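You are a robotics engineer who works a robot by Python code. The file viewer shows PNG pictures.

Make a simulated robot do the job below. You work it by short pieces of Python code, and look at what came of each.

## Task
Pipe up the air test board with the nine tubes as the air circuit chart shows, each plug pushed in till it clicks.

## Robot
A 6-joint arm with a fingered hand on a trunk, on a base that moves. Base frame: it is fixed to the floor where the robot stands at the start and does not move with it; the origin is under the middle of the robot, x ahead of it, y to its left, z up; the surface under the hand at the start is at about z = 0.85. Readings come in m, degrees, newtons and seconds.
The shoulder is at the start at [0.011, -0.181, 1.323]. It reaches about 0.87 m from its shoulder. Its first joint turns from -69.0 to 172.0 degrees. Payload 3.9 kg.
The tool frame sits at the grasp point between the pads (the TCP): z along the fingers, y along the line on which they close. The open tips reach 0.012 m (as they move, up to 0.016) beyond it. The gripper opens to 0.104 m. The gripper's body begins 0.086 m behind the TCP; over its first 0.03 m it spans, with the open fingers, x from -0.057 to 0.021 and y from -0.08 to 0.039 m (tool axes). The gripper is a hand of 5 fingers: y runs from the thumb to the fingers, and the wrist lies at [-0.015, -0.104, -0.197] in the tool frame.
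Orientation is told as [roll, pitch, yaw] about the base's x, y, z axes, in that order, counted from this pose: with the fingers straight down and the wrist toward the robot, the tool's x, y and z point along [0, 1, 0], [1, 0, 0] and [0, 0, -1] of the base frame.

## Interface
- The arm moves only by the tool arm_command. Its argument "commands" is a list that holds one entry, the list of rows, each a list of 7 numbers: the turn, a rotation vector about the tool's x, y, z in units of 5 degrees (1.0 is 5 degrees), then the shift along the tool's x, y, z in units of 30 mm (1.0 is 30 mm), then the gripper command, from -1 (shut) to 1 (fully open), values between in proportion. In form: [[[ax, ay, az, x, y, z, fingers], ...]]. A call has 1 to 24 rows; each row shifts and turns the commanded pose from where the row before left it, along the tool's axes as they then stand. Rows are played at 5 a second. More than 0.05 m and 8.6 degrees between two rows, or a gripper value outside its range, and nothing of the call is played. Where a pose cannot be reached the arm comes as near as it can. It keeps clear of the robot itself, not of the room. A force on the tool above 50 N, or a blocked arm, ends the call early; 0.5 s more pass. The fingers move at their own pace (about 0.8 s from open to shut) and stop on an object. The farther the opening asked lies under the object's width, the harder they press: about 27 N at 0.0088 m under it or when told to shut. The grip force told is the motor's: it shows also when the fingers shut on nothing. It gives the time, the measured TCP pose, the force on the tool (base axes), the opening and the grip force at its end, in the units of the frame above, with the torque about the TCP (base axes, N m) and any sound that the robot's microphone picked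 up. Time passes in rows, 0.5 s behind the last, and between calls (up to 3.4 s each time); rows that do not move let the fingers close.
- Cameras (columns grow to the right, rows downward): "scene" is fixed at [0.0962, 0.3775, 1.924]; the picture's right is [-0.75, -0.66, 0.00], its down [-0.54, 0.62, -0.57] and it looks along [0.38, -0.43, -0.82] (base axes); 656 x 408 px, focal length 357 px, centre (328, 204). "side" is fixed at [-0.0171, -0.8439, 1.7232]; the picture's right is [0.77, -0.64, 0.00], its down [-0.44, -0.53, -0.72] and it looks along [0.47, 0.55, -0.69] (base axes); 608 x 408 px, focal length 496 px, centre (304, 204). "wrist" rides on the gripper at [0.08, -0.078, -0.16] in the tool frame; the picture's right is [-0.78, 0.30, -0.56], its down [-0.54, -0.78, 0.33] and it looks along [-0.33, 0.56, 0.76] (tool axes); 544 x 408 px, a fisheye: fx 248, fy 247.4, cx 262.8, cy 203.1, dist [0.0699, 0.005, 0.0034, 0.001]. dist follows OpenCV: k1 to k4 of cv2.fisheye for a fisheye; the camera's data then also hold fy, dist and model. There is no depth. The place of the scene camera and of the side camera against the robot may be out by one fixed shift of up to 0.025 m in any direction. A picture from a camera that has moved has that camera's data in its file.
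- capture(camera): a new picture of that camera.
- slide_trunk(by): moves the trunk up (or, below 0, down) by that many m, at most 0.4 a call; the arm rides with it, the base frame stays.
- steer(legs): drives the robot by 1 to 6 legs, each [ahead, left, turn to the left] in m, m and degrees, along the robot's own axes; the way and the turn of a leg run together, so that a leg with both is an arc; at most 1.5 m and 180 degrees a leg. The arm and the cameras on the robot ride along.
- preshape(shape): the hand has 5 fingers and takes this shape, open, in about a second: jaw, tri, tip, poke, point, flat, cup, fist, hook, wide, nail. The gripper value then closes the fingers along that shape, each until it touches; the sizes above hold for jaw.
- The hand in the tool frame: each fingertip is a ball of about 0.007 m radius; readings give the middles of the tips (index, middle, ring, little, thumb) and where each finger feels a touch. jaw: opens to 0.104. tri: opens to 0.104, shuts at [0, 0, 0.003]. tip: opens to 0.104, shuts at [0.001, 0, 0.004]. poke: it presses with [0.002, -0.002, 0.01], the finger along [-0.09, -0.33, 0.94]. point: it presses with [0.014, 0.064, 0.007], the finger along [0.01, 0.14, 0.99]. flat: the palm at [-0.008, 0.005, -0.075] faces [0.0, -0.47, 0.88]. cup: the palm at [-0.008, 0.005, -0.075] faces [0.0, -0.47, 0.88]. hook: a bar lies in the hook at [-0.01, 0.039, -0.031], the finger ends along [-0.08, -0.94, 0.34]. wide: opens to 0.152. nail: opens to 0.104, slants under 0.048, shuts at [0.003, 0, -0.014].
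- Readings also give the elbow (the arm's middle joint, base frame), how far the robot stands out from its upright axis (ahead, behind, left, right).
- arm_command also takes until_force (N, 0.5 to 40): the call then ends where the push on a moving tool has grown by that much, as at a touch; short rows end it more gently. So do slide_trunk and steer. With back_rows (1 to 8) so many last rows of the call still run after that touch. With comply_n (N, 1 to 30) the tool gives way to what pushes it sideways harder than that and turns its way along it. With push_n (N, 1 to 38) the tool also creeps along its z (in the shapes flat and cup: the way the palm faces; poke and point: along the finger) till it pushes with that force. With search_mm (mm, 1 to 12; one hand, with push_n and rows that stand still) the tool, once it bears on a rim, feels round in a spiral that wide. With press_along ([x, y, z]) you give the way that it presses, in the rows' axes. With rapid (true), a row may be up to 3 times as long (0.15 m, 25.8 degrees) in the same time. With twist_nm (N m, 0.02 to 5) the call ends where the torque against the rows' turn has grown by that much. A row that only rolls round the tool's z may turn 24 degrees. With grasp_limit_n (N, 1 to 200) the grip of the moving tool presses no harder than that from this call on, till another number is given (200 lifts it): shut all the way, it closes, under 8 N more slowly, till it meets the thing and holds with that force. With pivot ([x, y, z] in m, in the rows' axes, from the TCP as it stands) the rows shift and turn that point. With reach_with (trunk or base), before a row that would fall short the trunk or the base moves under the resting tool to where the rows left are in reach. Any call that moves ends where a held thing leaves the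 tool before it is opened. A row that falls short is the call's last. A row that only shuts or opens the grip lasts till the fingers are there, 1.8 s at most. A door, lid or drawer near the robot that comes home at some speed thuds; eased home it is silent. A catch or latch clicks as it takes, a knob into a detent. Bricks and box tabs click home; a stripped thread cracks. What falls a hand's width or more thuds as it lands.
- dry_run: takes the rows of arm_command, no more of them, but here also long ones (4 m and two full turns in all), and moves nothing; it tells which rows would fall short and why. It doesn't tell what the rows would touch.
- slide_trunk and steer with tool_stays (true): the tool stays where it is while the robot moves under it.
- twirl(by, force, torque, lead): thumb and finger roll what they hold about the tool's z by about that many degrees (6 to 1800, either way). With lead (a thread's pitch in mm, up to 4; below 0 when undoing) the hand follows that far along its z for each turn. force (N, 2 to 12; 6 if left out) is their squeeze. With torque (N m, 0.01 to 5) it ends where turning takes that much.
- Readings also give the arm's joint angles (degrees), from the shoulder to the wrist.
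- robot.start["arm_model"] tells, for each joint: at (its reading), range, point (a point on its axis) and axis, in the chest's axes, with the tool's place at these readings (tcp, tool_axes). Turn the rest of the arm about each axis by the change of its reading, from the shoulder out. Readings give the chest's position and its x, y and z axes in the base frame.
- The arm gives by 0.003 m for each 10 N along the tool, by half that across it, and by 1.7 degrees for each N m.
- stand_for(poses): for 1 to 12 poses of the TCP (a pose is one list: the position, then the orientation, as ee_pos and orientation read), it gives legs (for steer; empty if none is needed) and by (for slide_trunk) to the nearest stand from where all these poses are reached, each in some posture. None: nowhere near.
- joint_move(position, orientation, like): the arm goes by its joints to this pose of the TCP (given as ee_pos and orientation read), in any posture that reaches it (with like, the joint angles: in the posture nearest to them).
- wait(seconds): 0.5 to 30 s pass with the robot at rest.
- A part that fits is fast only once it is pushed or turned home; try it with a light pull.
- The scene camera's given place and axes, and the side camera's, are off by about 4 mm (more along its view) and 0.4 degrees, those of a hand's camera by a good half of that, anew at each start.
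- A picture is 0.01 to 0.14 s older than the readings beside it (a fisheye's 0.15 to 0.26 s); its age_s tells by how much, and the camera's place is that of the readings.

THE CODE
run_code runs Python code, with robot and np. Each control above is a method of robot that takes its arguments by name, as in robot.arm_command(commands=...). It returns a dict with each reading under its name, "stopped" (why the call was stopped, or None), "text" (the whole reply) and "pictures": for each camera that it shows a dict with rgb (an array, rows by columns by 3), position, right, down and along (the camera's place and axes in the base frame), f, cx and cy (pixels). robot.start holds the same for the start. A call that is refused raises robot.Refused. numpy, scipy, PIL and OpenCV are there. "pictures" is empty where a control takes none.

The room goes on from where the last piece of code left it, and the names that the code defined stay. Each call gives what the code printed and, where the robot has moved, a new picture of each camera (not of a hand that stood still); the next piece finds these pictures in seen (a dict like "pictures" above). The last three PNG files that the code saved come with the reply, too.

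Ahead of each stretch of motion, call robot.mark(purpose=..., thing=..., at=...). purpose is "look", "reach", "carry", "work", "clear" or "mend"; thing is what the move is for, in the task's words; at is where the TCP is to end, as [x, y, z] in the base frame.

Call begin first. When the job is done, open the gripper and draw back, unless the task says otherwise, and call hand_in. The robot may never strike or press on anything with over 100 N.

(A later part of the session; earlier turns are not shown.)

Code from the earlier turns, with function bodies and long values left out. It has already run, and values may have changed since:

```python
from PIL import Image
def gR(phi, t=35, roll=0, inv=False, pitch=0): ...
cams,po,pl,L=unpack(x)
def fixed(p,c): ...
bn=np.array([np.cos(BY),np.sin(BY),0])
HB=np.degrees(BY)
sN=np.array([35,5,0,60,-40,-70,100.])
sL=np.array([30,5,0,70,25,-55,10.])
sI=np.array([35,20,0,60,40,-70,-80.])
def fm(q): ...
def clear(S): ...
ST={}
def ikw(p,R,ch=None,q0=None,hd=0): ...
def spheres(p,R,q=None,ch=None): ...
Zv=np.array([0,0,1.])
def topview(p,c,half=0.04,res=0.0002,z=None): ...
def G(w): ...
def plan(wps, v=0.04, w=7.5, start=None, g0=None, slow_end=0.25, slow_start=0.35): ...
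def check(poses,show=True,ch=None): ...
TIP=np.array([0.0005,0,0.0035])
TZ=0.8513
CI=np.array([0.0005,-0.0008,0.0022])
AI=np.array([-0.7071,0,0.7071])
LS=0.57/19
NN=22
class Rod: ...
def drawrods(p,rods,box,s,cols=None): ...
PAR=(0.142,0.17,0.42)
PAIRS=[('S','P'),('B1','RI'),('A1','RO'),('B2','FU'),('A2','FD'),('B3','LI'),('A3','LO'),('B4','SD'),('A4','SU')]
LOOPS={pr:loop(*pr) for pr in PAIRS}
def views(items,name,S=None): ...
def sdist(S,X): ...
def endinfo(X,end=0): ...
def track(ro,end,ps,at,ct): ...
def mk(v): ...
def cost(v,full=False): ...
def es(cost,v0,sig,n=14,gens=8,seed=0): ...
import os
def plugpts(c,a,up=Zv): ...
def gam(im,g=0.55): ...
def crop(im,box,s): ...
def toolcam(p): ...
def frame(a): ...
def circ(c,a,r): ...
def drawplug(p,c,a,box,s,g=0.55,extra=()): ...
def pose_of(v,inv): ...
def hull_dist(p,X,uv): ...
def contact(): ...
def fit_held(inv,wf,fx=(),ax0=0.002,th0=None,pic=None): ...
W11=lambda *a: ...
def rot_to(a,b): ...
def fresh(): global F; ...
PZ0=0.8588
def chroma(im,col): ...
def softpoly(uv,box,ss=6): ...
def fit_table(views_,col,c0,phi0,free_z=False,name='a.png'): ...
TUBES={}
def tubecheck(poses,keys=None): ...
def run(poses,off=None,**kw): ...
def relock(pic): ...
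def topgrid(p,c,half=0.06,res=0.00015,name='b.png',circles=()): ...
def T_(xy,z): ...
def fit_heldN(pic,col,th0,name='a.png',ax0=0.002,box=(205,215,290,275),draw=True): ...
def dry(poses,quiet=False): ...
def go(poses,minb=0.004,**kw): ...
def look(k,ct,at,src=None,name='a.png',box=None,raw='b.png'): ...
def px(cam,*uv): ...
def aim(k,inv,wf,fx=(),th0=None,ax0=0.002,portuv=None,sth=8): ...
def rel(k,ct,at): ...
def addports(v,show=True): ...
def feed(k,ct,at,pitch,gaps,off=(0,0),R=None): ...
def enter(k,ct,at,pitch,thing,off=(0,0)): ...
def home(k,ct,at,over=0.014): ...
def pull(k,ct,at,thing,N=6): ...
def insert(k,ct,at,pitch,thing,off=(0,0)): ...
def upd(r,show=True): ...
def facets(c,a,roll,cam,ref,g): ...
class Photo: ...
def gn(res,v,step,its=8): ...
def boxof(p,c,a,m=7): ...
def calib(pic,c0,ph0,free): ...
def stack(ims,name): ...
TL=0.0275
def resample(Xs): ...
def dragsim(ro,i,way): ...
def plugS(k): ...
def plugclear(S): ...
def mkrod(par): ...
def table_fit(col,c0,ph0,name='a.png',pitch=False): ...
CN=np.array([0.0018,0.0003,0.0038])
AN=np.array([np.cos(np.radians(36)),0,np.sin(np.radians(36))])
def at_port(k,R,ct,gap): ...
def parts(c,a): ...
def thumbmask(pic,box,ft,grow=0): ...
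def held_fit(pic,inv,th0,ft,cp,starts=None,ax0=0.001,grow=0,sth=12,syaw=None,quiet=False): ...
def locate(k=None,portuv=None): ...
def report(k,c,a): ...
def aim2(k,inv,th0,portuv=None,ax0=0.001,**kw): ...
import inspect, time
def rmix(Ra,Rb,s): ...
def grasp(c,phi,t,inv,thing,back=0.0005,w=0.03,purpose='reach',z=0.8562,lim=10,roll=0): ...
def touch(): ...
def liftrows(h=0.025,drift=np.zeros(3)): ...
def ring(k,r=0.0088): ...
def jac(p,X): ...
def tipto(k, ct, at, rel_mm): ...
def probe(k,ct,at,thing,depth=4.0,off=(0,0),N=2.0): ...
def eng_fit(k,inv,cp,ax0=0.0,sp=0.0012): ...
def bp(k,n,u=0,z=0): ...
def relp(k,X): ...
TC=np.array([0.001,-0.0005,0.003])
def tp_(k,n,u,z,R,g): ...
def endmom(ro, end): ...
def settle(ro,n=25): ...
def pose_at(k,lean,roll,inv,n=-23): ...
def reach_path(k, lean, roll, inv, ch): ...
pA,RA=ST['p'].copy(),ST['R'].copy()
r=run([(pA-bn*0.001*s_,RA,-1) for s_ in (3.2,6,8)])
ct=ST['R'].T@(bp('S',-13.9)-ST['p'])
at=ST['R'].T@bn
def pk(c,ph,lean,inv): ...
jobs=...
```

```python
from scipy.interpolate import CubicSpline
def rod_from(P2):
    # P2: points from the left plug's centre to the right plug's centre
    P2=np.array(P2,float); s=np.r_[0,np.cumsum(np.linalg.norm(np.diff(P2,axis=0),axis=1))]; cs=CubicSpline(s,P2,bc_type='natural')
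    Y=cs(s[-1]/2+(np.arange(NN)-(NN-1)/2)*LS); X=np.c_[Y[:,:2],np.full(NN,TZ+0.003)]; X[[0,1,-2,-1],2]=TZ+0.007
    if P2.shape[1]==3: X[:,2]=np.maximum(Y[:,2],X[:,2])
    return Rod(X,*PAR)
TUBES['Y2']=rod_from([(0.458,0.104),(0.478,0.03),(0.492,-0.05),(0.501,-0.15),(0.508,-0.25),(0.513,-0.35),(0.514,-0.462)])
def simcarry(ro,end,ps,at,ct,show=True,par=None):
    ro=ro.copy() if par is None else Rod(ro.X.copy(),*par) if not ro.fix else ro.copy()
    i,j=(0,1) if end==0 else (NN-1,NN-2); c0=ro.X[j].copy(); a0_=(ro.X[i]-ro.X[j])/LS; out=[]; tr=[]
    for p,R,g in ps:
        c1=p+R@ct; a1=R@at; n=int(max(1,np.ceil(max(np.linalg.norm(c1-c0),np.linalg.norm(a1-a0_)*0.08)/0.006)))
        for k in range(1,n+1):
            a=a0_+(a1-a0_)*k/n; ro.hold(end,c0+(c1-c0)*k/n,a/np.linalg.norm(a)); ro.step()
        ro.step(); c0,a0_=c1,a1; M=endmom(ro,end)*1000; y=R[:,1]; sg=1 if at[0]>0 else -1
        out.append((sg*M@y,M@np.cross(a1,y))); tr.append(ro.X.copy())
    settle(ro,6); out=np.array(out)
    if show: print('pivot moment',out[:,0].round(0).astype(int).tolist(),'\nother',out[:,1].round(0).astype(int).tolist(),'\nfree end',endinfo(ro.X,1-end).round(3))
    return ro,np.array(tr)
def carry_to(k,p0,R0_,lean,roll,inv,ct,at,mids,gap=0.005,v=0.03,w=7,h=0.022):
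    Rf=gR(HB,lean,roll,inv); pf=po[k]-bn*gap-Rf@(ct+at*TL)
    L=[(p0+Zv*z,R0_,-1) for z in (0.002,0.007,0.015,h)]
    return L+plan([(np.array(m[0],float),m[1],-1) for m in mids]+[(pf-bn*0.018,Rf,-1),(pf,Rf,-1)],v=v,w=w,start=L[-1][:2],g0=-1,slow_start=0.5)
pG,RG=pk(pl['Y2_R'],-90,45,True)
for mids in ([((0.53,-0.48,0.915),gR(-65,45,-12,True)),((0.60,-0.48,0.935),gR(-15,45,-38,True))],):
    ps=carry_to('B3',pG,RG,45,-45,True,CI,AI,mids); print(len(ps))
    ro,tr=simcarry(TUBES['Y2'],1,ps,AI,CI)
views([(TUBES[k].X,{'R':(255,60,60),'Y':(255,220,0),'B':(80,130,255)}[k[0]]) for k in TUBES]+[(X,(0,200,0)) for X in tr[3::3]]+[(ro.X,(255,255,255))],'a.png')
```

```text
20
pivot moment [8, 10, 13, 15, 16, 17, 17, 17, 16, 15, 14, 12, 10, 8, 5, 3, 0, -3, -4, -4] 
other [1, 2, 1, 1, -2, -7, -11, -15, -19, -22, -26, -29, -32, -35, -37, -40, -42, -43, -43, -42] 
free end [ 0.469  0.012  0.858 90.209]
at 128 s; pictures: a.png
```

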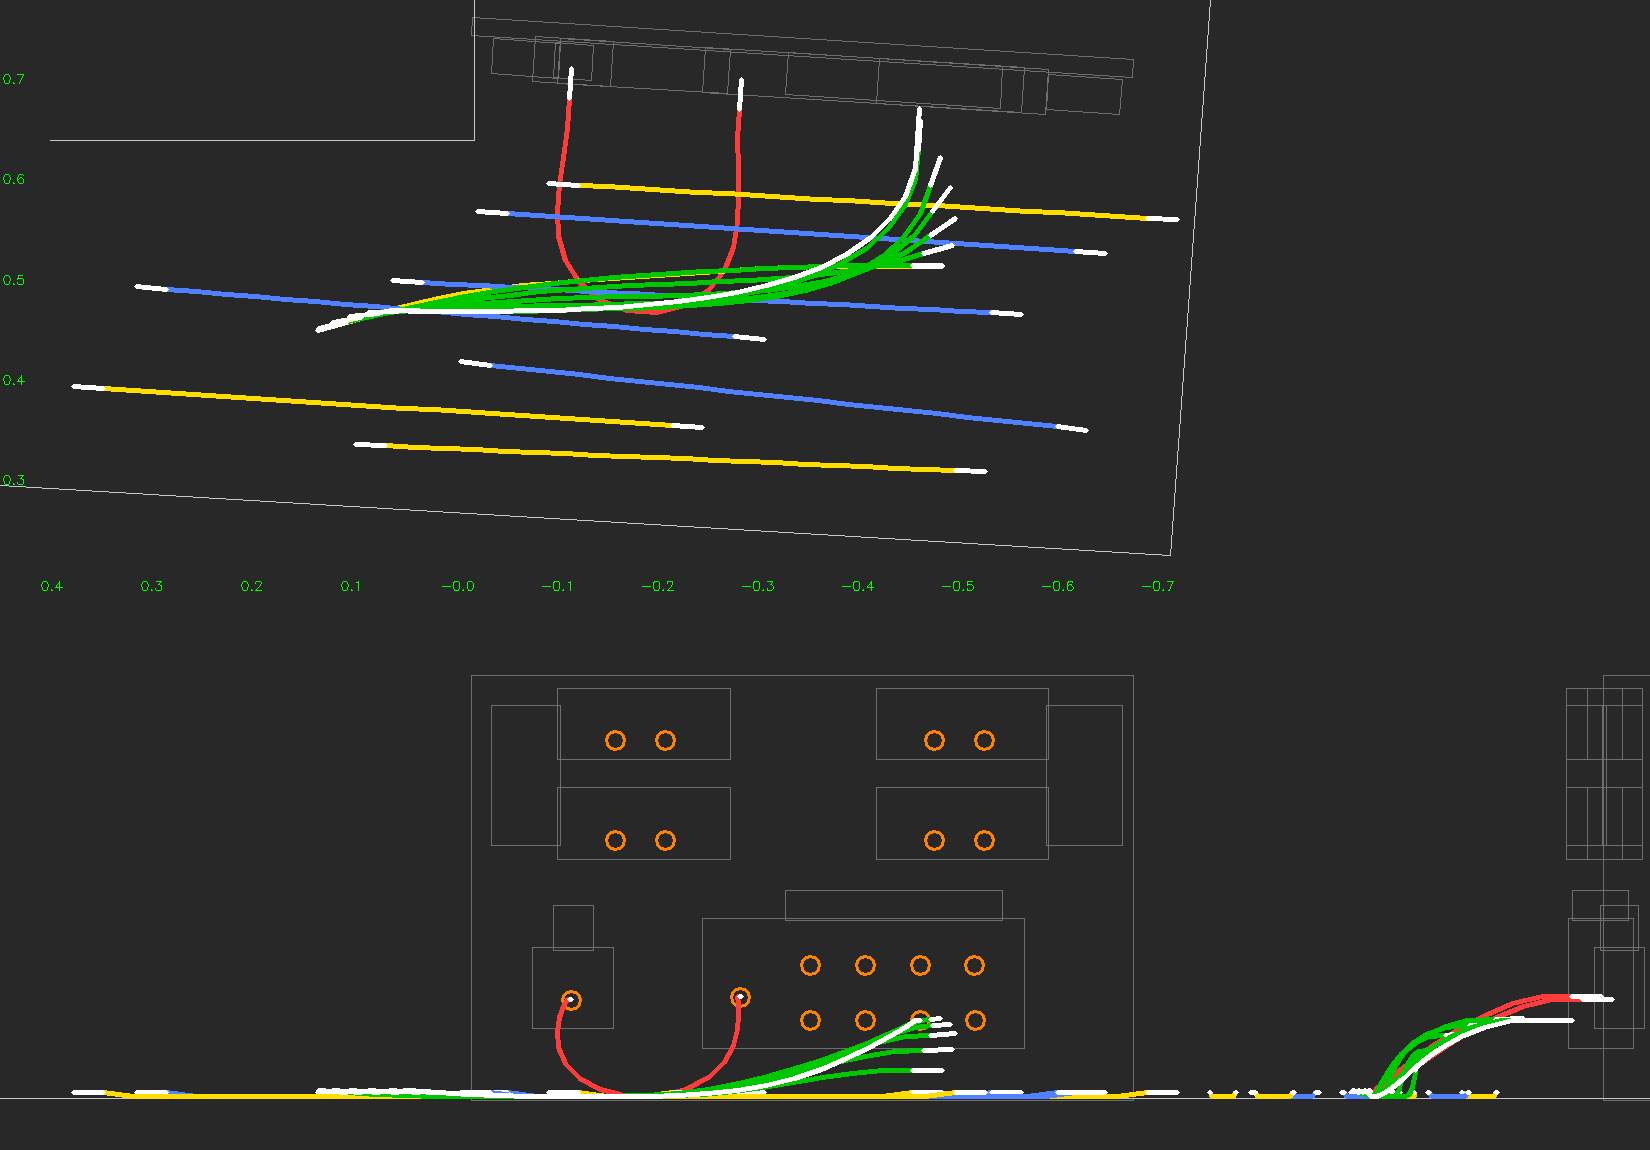

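```python
t0=time.time()
def mk_mids(v): return [((v[0],v[1],0.915),gR(v[2],45,-15,True)),((v[3],v[4],0.932),gR(v[5],45,-38,True))]
res_=[]
for v in ([0.46,-0.47,-60,0.52,-0.48,-5],[0.42,-0.46,-70,0.47,-0.48,-10],[0.42,-0.42,-60,0.47,-0.44,0],[0.38,-0.42,-80,0.43,-0.47,-20],[0.45,-0.40,-50,0.50,-0.40,10],[0.58,-0.44,-80,0.62,-0.44,-30],[0.60,-0.40,-85,0.62,-0.40,-40]):
    ps=carry_to('B3',pG,RG,45,-45,True,CI,AI,mk_mids(v)); ro,tr=simcarry(TUBES['Y2'],1,ps,AI,CI,False); res_.append(ro.X); print(v,len(ps),endinfo(ro.X,0).round(3))
print(time.time()-t0)
views([(TUBES[k].X,{'R':(255,60,60),'Y':(255,220,0),'B':(80,130,255)}[k[0]]) for k in TUBES]+[(X,(0,200,0)) for X in res_],'a.png')
cY=(0.47,0.06)
Image.fromarray(np.hstack([topview(fixed(F[c_],c_),cY,0.13,0.0003,PZ0) for c_ in ('scene','side')])).save('b.png')
```

```text
[0.46, -0.47, -60, 0.52, -0.48, -5] 22 [ 0.454 -0.001  0.858 85.44 ]
[0.42, -0.46, -70, 0.47, -0.48, -10] 23 [ 0.444 -0.004  0.858 86.331]
[0.42, -0.42, -60, 0.47, -0.44, 0] 24 [ 0.429 -0.004  0.858 90.643]
[0.38, -0.42, -80, 0.43, -0.47, -20] 24 [ 0.428 -0.006  0.858 90.456]
[0.45, -0.4, -50, 0.5, -0.4, 10] 24 [ 0.432 -0.001  0.858 92.198]
[0.58, -0.44, -80, 0.62, -0.44, -30] 20 [ 0.47   0.015  0.858 92.856]
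[0.6, -0.4, -85, 0.62, -0.4, -40] 21 [ 0.467  0.015  0.858 93.408]
2.455348491668701
at 128 s; pictures: a.png, b.png
```

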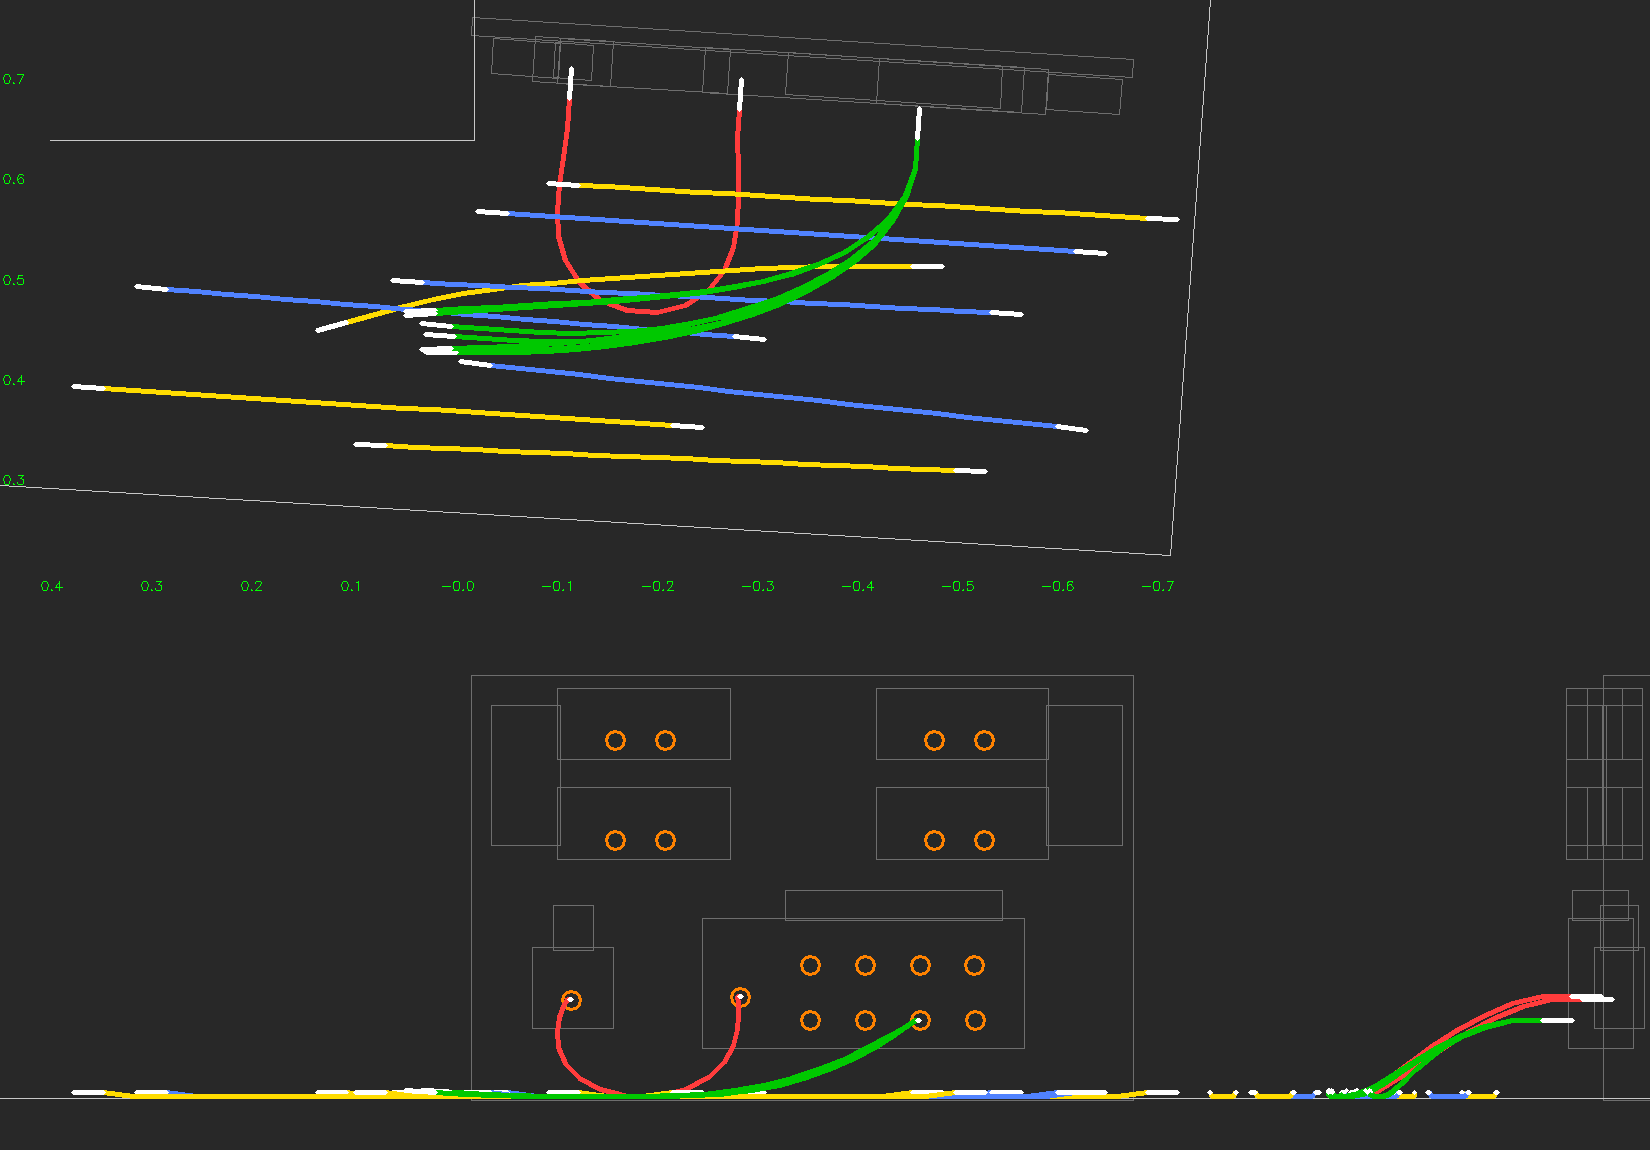

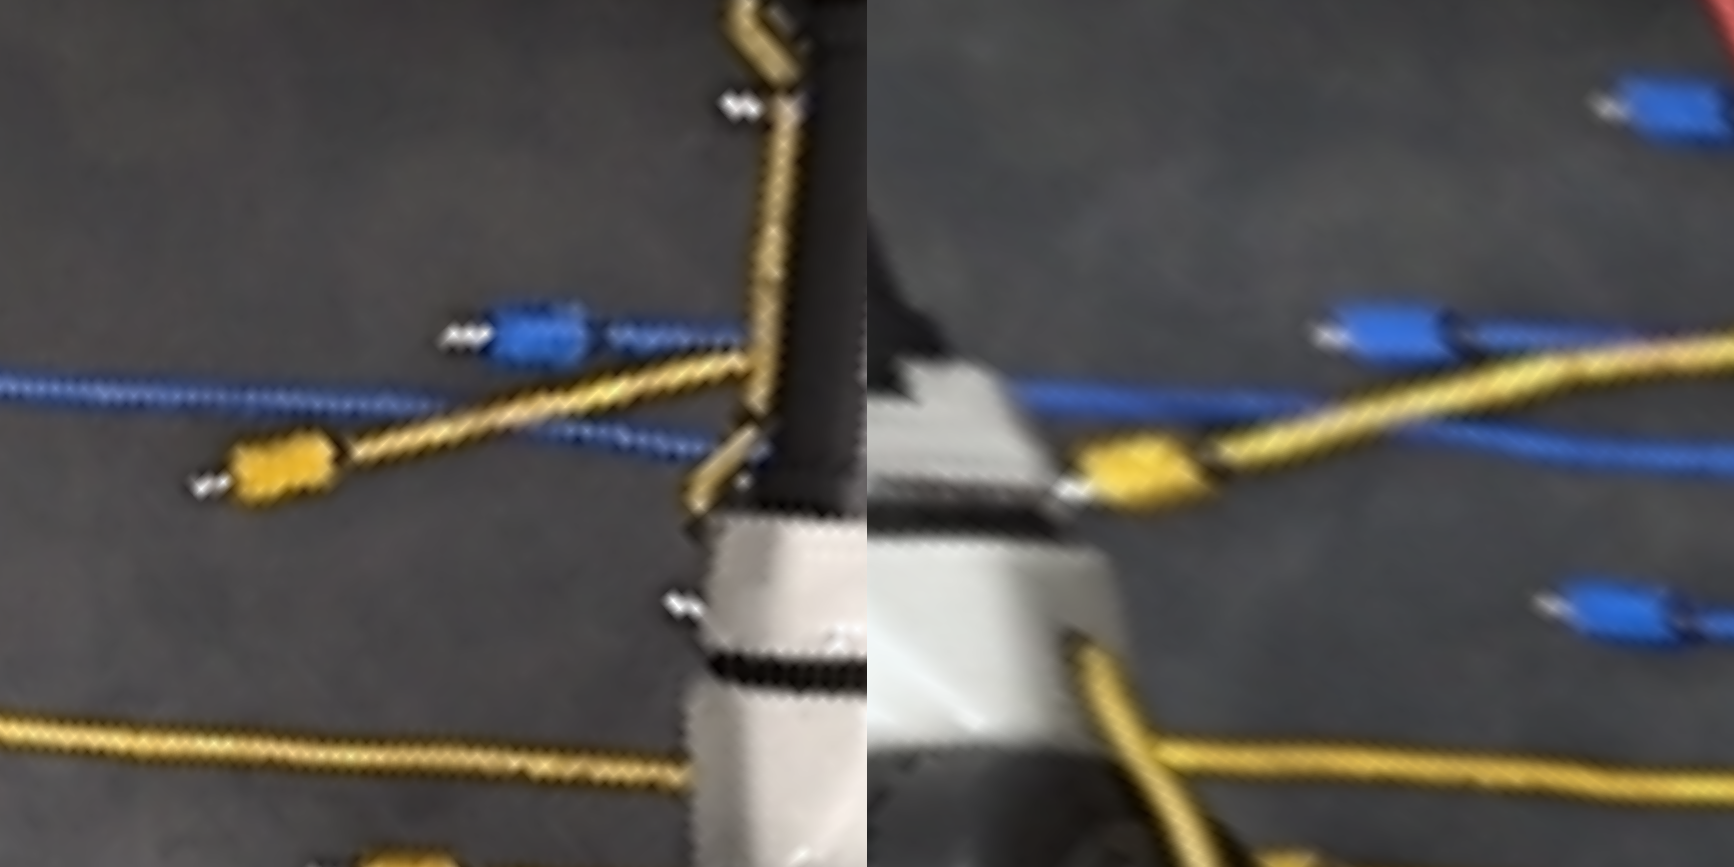

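```python
cY2,hY2=fit_table([fixed(F['scene'],'scene')],'y',(0.458,0.104),105,name='x.png'); os.remove('x.png')
def crossings(X,Y):
    # top-view crossings of two polylines: (place, height of X over Y)
    out=[]
    for i in range(len(X)-1):
        for j in range(len(Y)-1):
            A=np.c_[(X[i+1]-X[i])[:2],-(Y[j+1]-Y[j])[:2]]
            if abs(np.linalg.det(A))<1e-9: continue
            s,t=np.linalg.solve(A,(Y[j]-X[i])[:2])
            if 0<=s<1 and 0<=t<1: a=X[i]+s*(X[i+1]-X[i]); b=Y[j]+t*(Y[j+1]-Y[j]); out.append((round(a[0],2),round(a[1],2),int(round((a[2]-b[2])*1000))))
    return [tuple(float(x) for x in o[:2])+(o[2],) for o in out]
COL={'R':(255,60,60),'Y':(255,220,0),'B':(80,130,255)}
def showsim(tr,ro,every=3,S=None,name='a.png'): views([(TUBES[k].X,COL[k[0]]) for k in TUBES]+[(X,(0,200,0)) for X in tr[3::every]]+[(ro.X,(255,255,255))],name,S)
pG,RG=pk(cY2,hY2,39,False); AN=pose_of([0,0,0,39,0],False)[1]; CN=np.array([0.0006,0.001,0.0028])
for dz in (0,0.04,0.08,0.12):
    for cy in (0.108,0.14): print(dz,cy,fm(ikw(pG,RG,np.array([-0.017,cy,1.232+dz]),sL)[0]))
mids=[((0.435,0.06,0.905),gR(80,39,10)),((0.44,-0.04,0.95),gR(40,39,35)),((0.52,-0.17,1.07),gR(5,39,50))]
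ps=carry_to('LI',pG,RG,39,50,False,CN,AN,mids); print(len(ps))
ro,tr=simcarry(TUBES['Y2'],0,ps,AN,CN)
for i in range(3,len(tr)): print(i,crossings(tr[i],TUBES['R'].X))
showsim(tr,ro)
```

```text
plug [0.4596 0.1061 0.8588] heading 101.8 [ 1.6  2.1 -3.2]
0 0.108 [10, -16, 112, 24, -86, 5]
0 0.14 [10, -9, 113, 31, -86, 8]
0.04 0.108 [8, -14, 107, 26, -80, 2]
0.04 0.14 [8, -8, 108, 32, -80, 4]
0.08 0.108 [7, -13, 101, 29, -74, -1]
0.08 0.14 [7, -7, 102, 34, -74, 0]
0.12 0.108 [7, -11, 94, 31, -67, -5]
0.12 0.14 [7, -6, 95, 36, -68, -4]
27
pivot moment [7, 10, 13, 15, 15, 16, 16, 17, 17, 17, 17, 17, 17, 18, 19, 20, 21, 21, 22, 23, 23, 24, 24, 25, 25, 25, 25] 
other [1, 2, 2, 2, -3, -7, -10, -12, -13, -15, -16, -17, -19, -20, -21, -23, -25, -26, -28, -30, -31, -32, -32, -32, -33, -33, -33] 
free end [  0.549  -0.531   0.858 -69.873]
3 [(0.5, -0.13, -17), (0.51, -0.27, -33)]
4 [(0.5, -0.13, -16), (0.51, -0.27, -34)]
5 [(0.49, -0.14, -11), (0.51, -0.27, -35)]
6 [(0.48, -0.15, -5), (0.51, -0.27, -35)]
7 [(0.47, -0.17, -1), (0.51, -0.27, -33)]
8 [(0.47, -0.18, 2), (0.5, -0.27, -30)]
9 [(0.47, -0.21, 1), (0.5, -0.26, -23)]
10 []
11 []
12 []
13 []
14 []
15 []
16 []
17 []
18 [(0.5, -0.13, 159)]
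19 [(0.48, -0.15, 184)]
20 [(0.47, -0.17, 193)]
21 [(0.47, -0.19, 188)]
22 [(0.47, -0.2, 166)]
23 [(0.47, -0.22, 125)]
24 [(0.48, -0.25, 84)]
25 [(0.49, -0.26, 61)]
26 [(0.5, -0.26, 52)]
at 128 s; pictures: a.png
```

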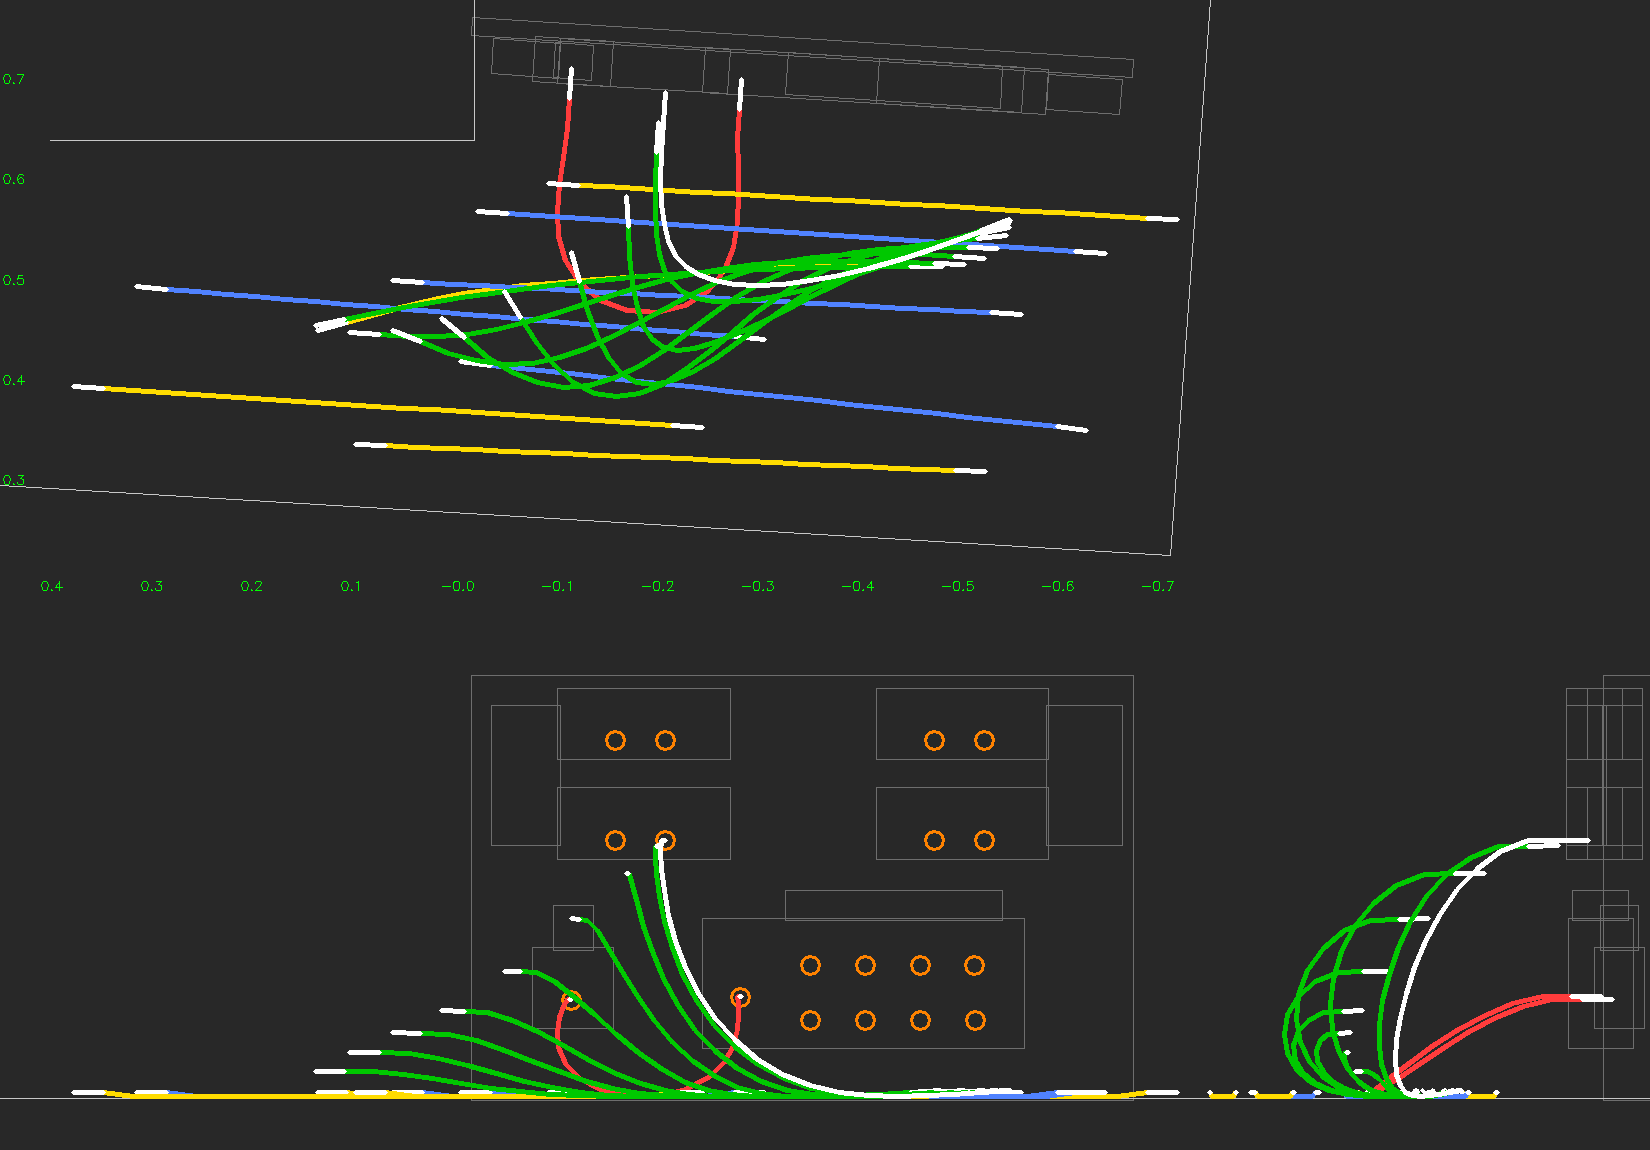

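```python
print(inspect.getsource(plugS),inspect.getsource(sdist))
def nb_clear(S,k2):
    X=np.array([bp(k2,-n) for n in np.arange(0,36,3.)]); r_=np.where(np.arange(0,36,3.)<28,0.0076,0.0045)
    d1=(np.linalg.norm(S[:,None,:3]-X[None],axis=2)-S[:,3:4]-r_).min()
    key=[p_ for p_ in PAIRS if k2 in p_][0]; return int(d1*1000),int(sdist(S,LOOPS[key].X)*1000)
for ro_ in (-100,-80,-60,0,20,30,45,60,80):
    row=[]
    for cy in (0.108,0.14,0.19):
        ch=np.array([-0.017,cy,1.232]); p_,R_,q,e=reach_path('LO',39,ro_,False,ch); row.append('%-36s'%(str(fm(q))+('' if e<1e-3 else 'X')))
    S_=spheres(p_,R_,q,ch); print('LO',ro_,*row,'clear %d'%(clear(S_)[0]*1000),nb_clear(S_,'LI'),nb_clear(spheres(p_-bn*0.02,R_,q,ch),'LI'))
for k in ('LI','FU','FD'):
    for ro_ in (60,75,90):
        ch=np.array([-0.017,0.12,1.232]); p_,R_,q,e=reach_path(k,39,ro_,False,ch); print(k,ro_,fm(q),e<1e-3,'clear %d'%(clear(spheres(p_,R_,q,ch))[0]*1000))
```

```text
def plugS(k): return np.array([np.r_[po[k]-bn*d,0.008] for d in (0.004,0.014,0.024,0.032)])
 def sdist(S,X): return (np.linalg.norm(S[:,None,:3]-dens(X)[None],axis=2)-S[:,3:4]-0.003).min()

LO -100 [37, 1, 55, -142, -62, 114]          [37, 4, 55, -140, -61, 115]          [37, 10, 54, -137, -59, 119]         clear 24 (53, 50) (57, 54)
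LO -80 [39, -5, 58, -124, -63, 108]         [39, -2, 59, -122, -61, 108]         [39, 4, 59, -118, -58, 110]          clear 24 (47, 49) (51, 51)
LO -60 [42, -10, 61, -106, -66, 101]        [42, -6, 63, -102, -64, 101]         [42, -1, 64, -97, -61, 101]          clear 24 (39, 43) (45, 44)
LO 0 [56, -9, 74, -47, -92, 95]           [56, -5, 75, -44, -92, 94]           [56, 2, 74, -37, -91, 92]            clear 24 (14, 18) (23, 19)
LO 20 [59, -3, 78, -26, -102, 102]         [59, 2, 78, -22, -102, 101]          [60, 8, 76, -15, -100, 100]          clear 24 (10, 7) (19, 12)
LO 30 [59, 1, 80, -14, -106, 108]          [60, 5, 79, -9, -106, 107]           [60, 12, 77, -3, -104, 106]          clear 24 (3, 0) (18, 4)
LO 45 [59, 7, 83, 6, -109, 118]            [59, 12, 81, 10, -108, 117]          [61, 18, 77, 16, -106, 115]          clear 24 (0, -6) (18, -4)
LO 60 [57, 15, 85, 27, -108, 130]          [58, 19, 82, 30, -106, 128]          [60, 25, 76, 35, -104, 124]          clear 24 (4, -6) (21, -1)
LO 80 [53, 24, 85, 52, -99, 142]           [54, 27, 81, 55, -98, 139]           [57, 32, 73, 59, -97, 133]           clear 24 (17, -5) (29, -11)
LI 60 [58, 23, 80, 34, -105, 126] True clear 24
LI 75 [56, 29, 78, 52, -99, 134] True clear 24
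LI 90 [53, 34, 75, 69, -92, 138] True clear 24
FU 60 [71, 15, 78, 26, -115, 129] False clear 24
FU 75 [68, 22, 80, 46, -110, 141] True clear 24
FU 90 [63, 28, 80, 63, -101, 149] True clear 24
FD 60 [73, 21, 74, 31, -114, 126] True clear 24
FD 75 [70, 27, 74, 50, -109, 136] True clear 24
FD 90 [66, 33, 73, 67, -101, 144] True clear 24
at 128 s; pictures: none, as the robot has not moved
```

```python
def simq(ro,end,ps,at,ct,dl=0.008):
    ro=ro.copy(); i,j=(0,1) if end==0 else (NN-1,NN-2); c0=ro.X[j].copy(); aa=(ro.X[i]-ro.X[j])/LS; Ms=[]; tr=[]; sg=1 if at[0]>0 else -1
    for p,R,g in ps:
        c1=p+R@ct; a1=R@at; n=int(max(1,np.ceil(max(np.linalg.norm(c1-c0),np.linalg.norm(a1-aa)*0.08)/dl)))
        for k in range(1,n+1):
            a=aa+(a1-aa)*k/n; ro.hold(end,c0+(c1-c0)*k/n,a/np.linalg.norm(a)); ro.step(its=6)
        ro.step(its=6); c0,aa=c1,a1; M=endmom(ro,end)*1000; Ms.append((sg*M@R[:,1],M@np.cross(a1,R[:,1]))); tr.append(ro.X.copy())
    settle(ro,4); return ro,np.array(tr),np.array(Ms)
def mkm(v,lean=39,inv=False): return [(tuple(m[:3]),gR(m[3],lean,m[4],inv)) for m in np.reshape(v,(-1,5))]
def hookcost(tr,Y):
    # how far the other tube is lifted while the carried one is still under it
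    worst=0; under=True
    for X in tr:
        cr=crossings(X[::2],Y[::2])
        if not cr: under=False; break
        worst=max(worst,max(c[2] for c in cr))
    return worst if not under else 200+worst
def costY2(v,show=False):
    ps=carry_to('LI',pG,RG,39,80,False,CN,AN,mkm(v),w=8); ro,tr,Ms=simq(TUBES['Y2'],0,ps,AN,CN); e=endinfo(ro.X,1)
    hk=hookcost(tr,TUBES['R'].X); low=max(0,max(((0.462-X[:,0])*(X[:,2]<0.868)*(X[:,1]<-0.05)).max() for X in tr[4:]))
    c=((e[0]-0.509)/0.004)**2+(max(0,abs(e[1]+0.46)-0.04)/0.01)**2+(max(0,hk-12)/8)**2+(max(0,np.abs(Ms[:,0]).max()-16)/1.5)**2+(low/0.012)**2+len(ps)*0.3
    if show: print('end',e.round(3),'hook',hk,'low',low,'rows',len(ps),'\nM',Ms[:,0].round().astype(int).tolist(),'\nother',Ms[:,1].round().astype(int).tolist()); return ps,ro,tr
    return c
t0=time.time()
v0=[0.43,0.08,0.91,85,20, 0.42,0.02,0.99,50,60, 0.52,-0.10,1.10,10,80]
best=es(costY2,v0,[0.02,0.02,0.01,10,8]*3,n=14,gens=9); print(best[0],best[1].round(3).reshape(-1,5),time.time()-t0)
ps,ro,tr=costY2(best[1],True); vY2=best[1]; showsim(tr,ro)
```

```text
8.64565483972536 [[ 0.456  0.037  0.915 83.589 31.957]
 [ 0.435 -0.     0.982 67.259 53.622]
 [ 0.532 -0.062  1.119 -1.092 84.503]] 58.291175842285156
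end [  0.51   -0.478   0.858 -72.037] hook 12 low 0.005009891469200944 rows 28 
M [7, 10, 13, 15, 15, 15, 16, 16, 15, 15, 13, 9, 6, 3, -2, -6, -10, -12, -14, -15, -14, -11, -4, 3, 8, 12, 14, 15] 
other [1, 2, 2, 2, -3, -7, -10, -13, -16, -20, -26, -32, -35, -38, -42, -45, -47, -49, -50, -52, -52, -51, -47, -43, -39, -36, -34, -34]
at 128 s; pictures: a.png
```

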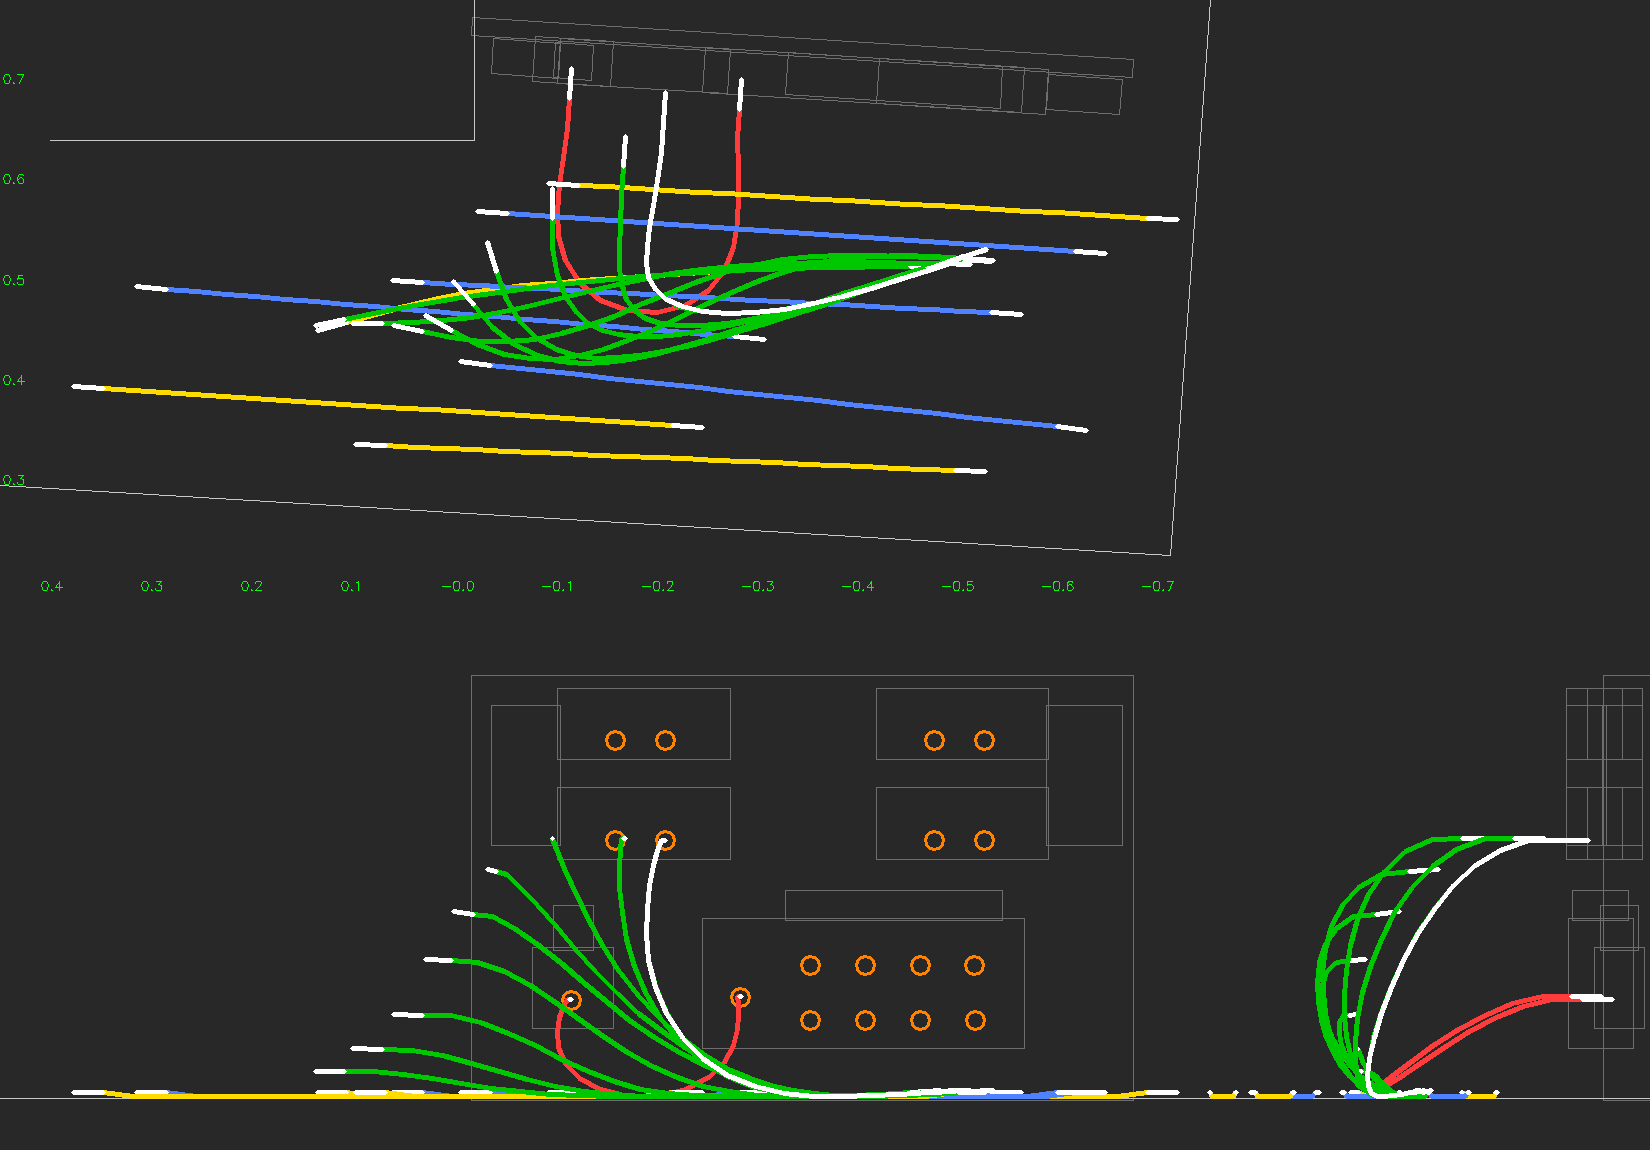

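```python
Rm=TUBES['R'].X.copy(); Rm[:,0]-=0.024*np.clip((0.66-Rm[:,0])/0.19,0,1)
def armcost(ps,q,ch):
    q=q.copy(); w_=0; j2=99
    for p,R,g in ps[::2]:
        q,e=ikw(p,R,ch,q); j2=min(j2,q[1]); w_=max(w_,e)
    return (max(0,-8-j2)/2)**2+(w_/0.001)**2,j2
chL=np.array([-0.017,0.145,1.232]); qG=ikw(pG,RG,chL,sL)[0]
def costY2(v,show=False):
    ps=carry_to('LI',pG,RG,39,v[-1],False,CN,AN,mkm(v[:-1]),w=8); ro,tr,Ms=simq(TUBES['Y2'],0,ps,AN,CN); e=endinfo(ro.X,1)
    hk=hookcost(tr,Rm); low=max(0,max(((0.462-X[:,0])*(X[:,2]<0.866)*(X[:,1]<-0.05)).max() for X in tr[4:])); ac,j2=armcost(ps,qG,chL)
    c=((e[0]-0.507)/0.005)**2+(max(0,abs(e[1]+0.46)-0.04)/0.01)**2+(max(0,hk-25)/8)**2+(max(0,np.abs(Ms[:,0]).max()-16)/1.5)**2+(max(0,np.abs(Ms[:,1]).max()-44)/4)**2+(low/0.02)**2+len(ps)*0.3+ac+(max(0,v[-1]-85)/5)**2
    if show: print('end',e.round(3),'hook',hk,'low',low,'rows',len(ps),'j2',j2,'\nM',Ms[:,0].round().astype(int).tolist(),'\nother',Ms[:,1].round().astype(int).tolist()); return ps,ro,tr
    return c
t0=time.time()
v0=[0.42,0.06,0.91,85,25, 0.41,0.0,0.98,65,52, 0.52,-0.08,1.11,10,80, 82]
best=es(costY2,v0,[0.02,0.02,0.01,10,8]*3+[4],n=14,gens=10); print(best[0],best[1][:-1].round(3).reshape(-1,5),best[1][-1],time.time()-t0)
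ps,ro,tr=costY2(best[1],True); vY2=best[1]; showsim(tr,ro)
```

```text
9.538262759730705 [[ 0.445  0.001  0.898 93.434 25.256]
 [ 0.405 -0.011  0.99  61.596 39.272]
 [ 0.521 -0.036  1.096 23.493 91.467]] 81.2817750914339 74.25549268722534
end [  0.51   -0.494   0.858 -71.573] hook 20 low 0.01661326318185813 rows 27 j2 -7.862329666733858 
M [7, 10, 13, 15, 15, 15, 15, 15, 15, 14, 12, 9, 6, 2, -2, -7, -11, -14, -16, -13, -9, -3, 2, 6, 9, 11, 11] 
other [1, 2, 2, 2, -3, -8, -12, -15, -21, -29, -34, -38, -40, -42, -44, -45, -46, -46, -47, -46, -45, -44, -41, -39, -37, -37, -36]
at 128 s; pictures: a.png
```

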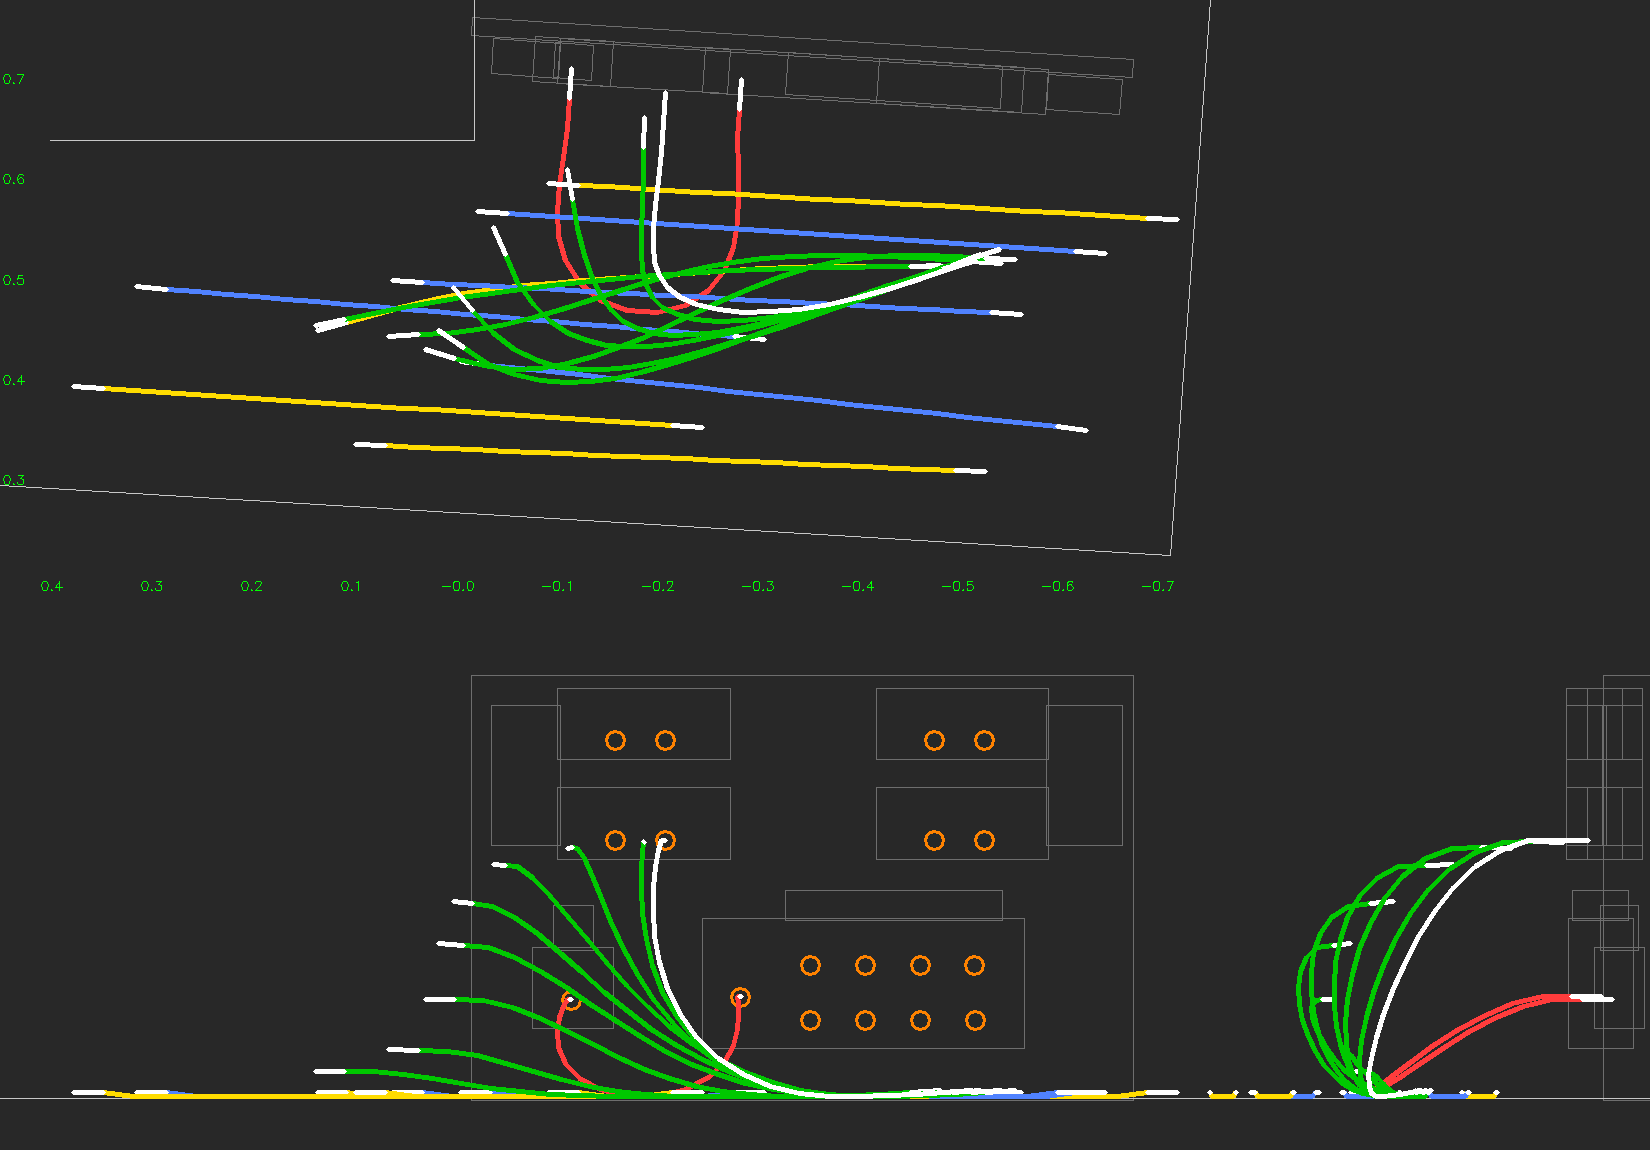

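```python
def hover(c,ph,lean,inv,h=0.024):
    R=gR(ph,lean,0,inv); return np.r_[c[0],c[1],PZ0+h]-R@TIP,R
pH,RH=hover(cY2,hY2,39,False); sh=np.array([0,0.042,0])
pA,RA=ST['p']-bn*0.001*1,ST['R'].copy(); up=-RA[:,2]
ps=[(pA-bn*0.0025,RA,-1),(pA-bn*0.003,RA,G(0.02)),(pA-bn*0.004+up*0.005,RA,G(0.026))]
ps+=plan([(pA+up*0.045-bn*0.01,gR(5,37,16),G(0.03)),((0.53,-0.04,0.985),gR(55,39,15),G(0.03)),(pH-sh+[0.003,-0.005,0.04],gR(98,39,2),G(0.028)),(pH-sh,RH,G(0.026))],v=0.04,w=8.2,start=ps[-1][:2],g0=G(0.026),slow_start=0.45)
o=check(ps); tubecheck(ps[4:]); print(dry(ps))
q=ST['q'].copy(); js=[]
for p_,R_,g in ps: q,e=ikw(p_,R_,None,q); js.append(int(q[1]))
print(js)
```

```text
rows 18 ikerr 0.0000 limit margin 12 maxdq 9 board 0.040 table 0.008 min j4 74 min|j6| 87 end [11, -7, 117, 32, -90, 11]
tubes: {}
would fall short: row 18 (row 18: the arm would meet the robot's body; short by 0.014 m and 2.0 degrees; the last pose is in reach with the trunk moved by -0.05 m; with reach_with the robot looks for a place from which the rows are in reach)
False
[-10, -10, -10, -9, -9, -8, -8, -7, -6, -5, -5, -5, -5, -5, -6, -6, -7, -6]
at 128 s; pictures: scene, wrist, side
```

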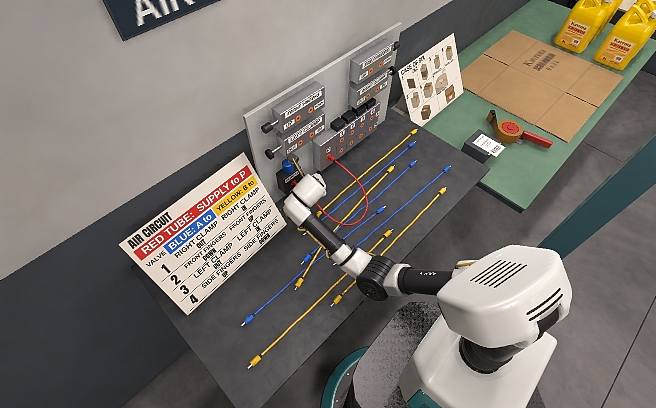

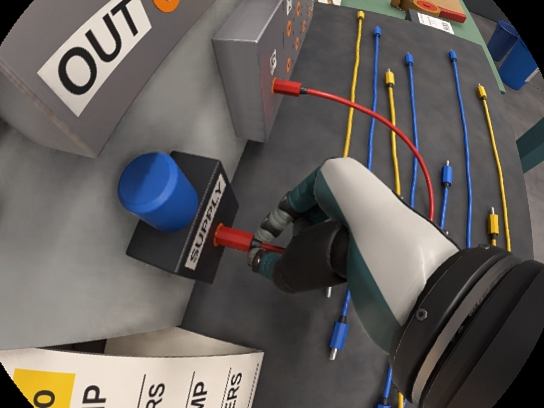

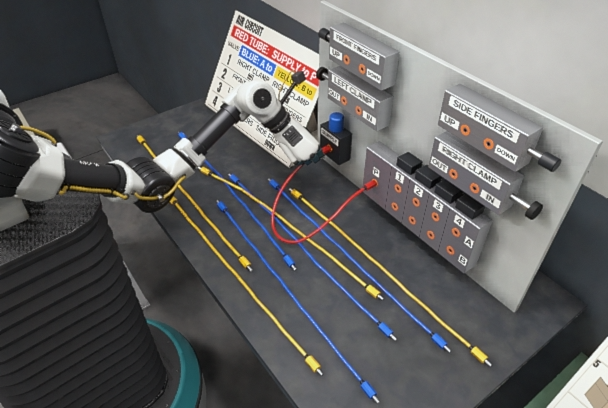

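```python
def shifted(ps,sh): return [(p-sh,R,g) for p,R,g in ps]
def reach_rows(sh):
    return ps0+plan([(pA+up*0.045-bn*0.01,gR(5,37,16),G(0.03)),((0.53,-0.05,0.985),gR(55,39,15),G(0.03)),(pH-sh+[0.003,-0.005,0.04],gR(98,39,2),G(0.028)),(pH-sh,RH,G(0.026))],v=0.04,w=8.2,start=ps0[-1][:2],g0=G(0.026),slow_start=0.45)
ps0=ps[:3]; pc=carry_to('LI',pG,RG,39,vY2[-1],False,CN,AN,mkm(vY2[:-1]),w=8)
for s_ in (0.055,0.07,0.085):
    sh=np.array([0,s_,0]); pr_=reach_rows(sh)
    print(s_,fm(ikw(pG-sh,RG,None,sL)[0]),end=' '); dry(pr_[4::2]+shifted([(pG,RG,-1)]+pc[3::2]+pc[-1:],sh))
```

```text
0.055 [9, -3, 114, 36, -85, 10] every row is in reach
0.07 [9, 1, 114, 39, -84, 11] every row is in reach
0.085 [9, 4, 114, 42, -83, 12] every row is in reach
at 128 s; pictures: scene, wrist, side
```

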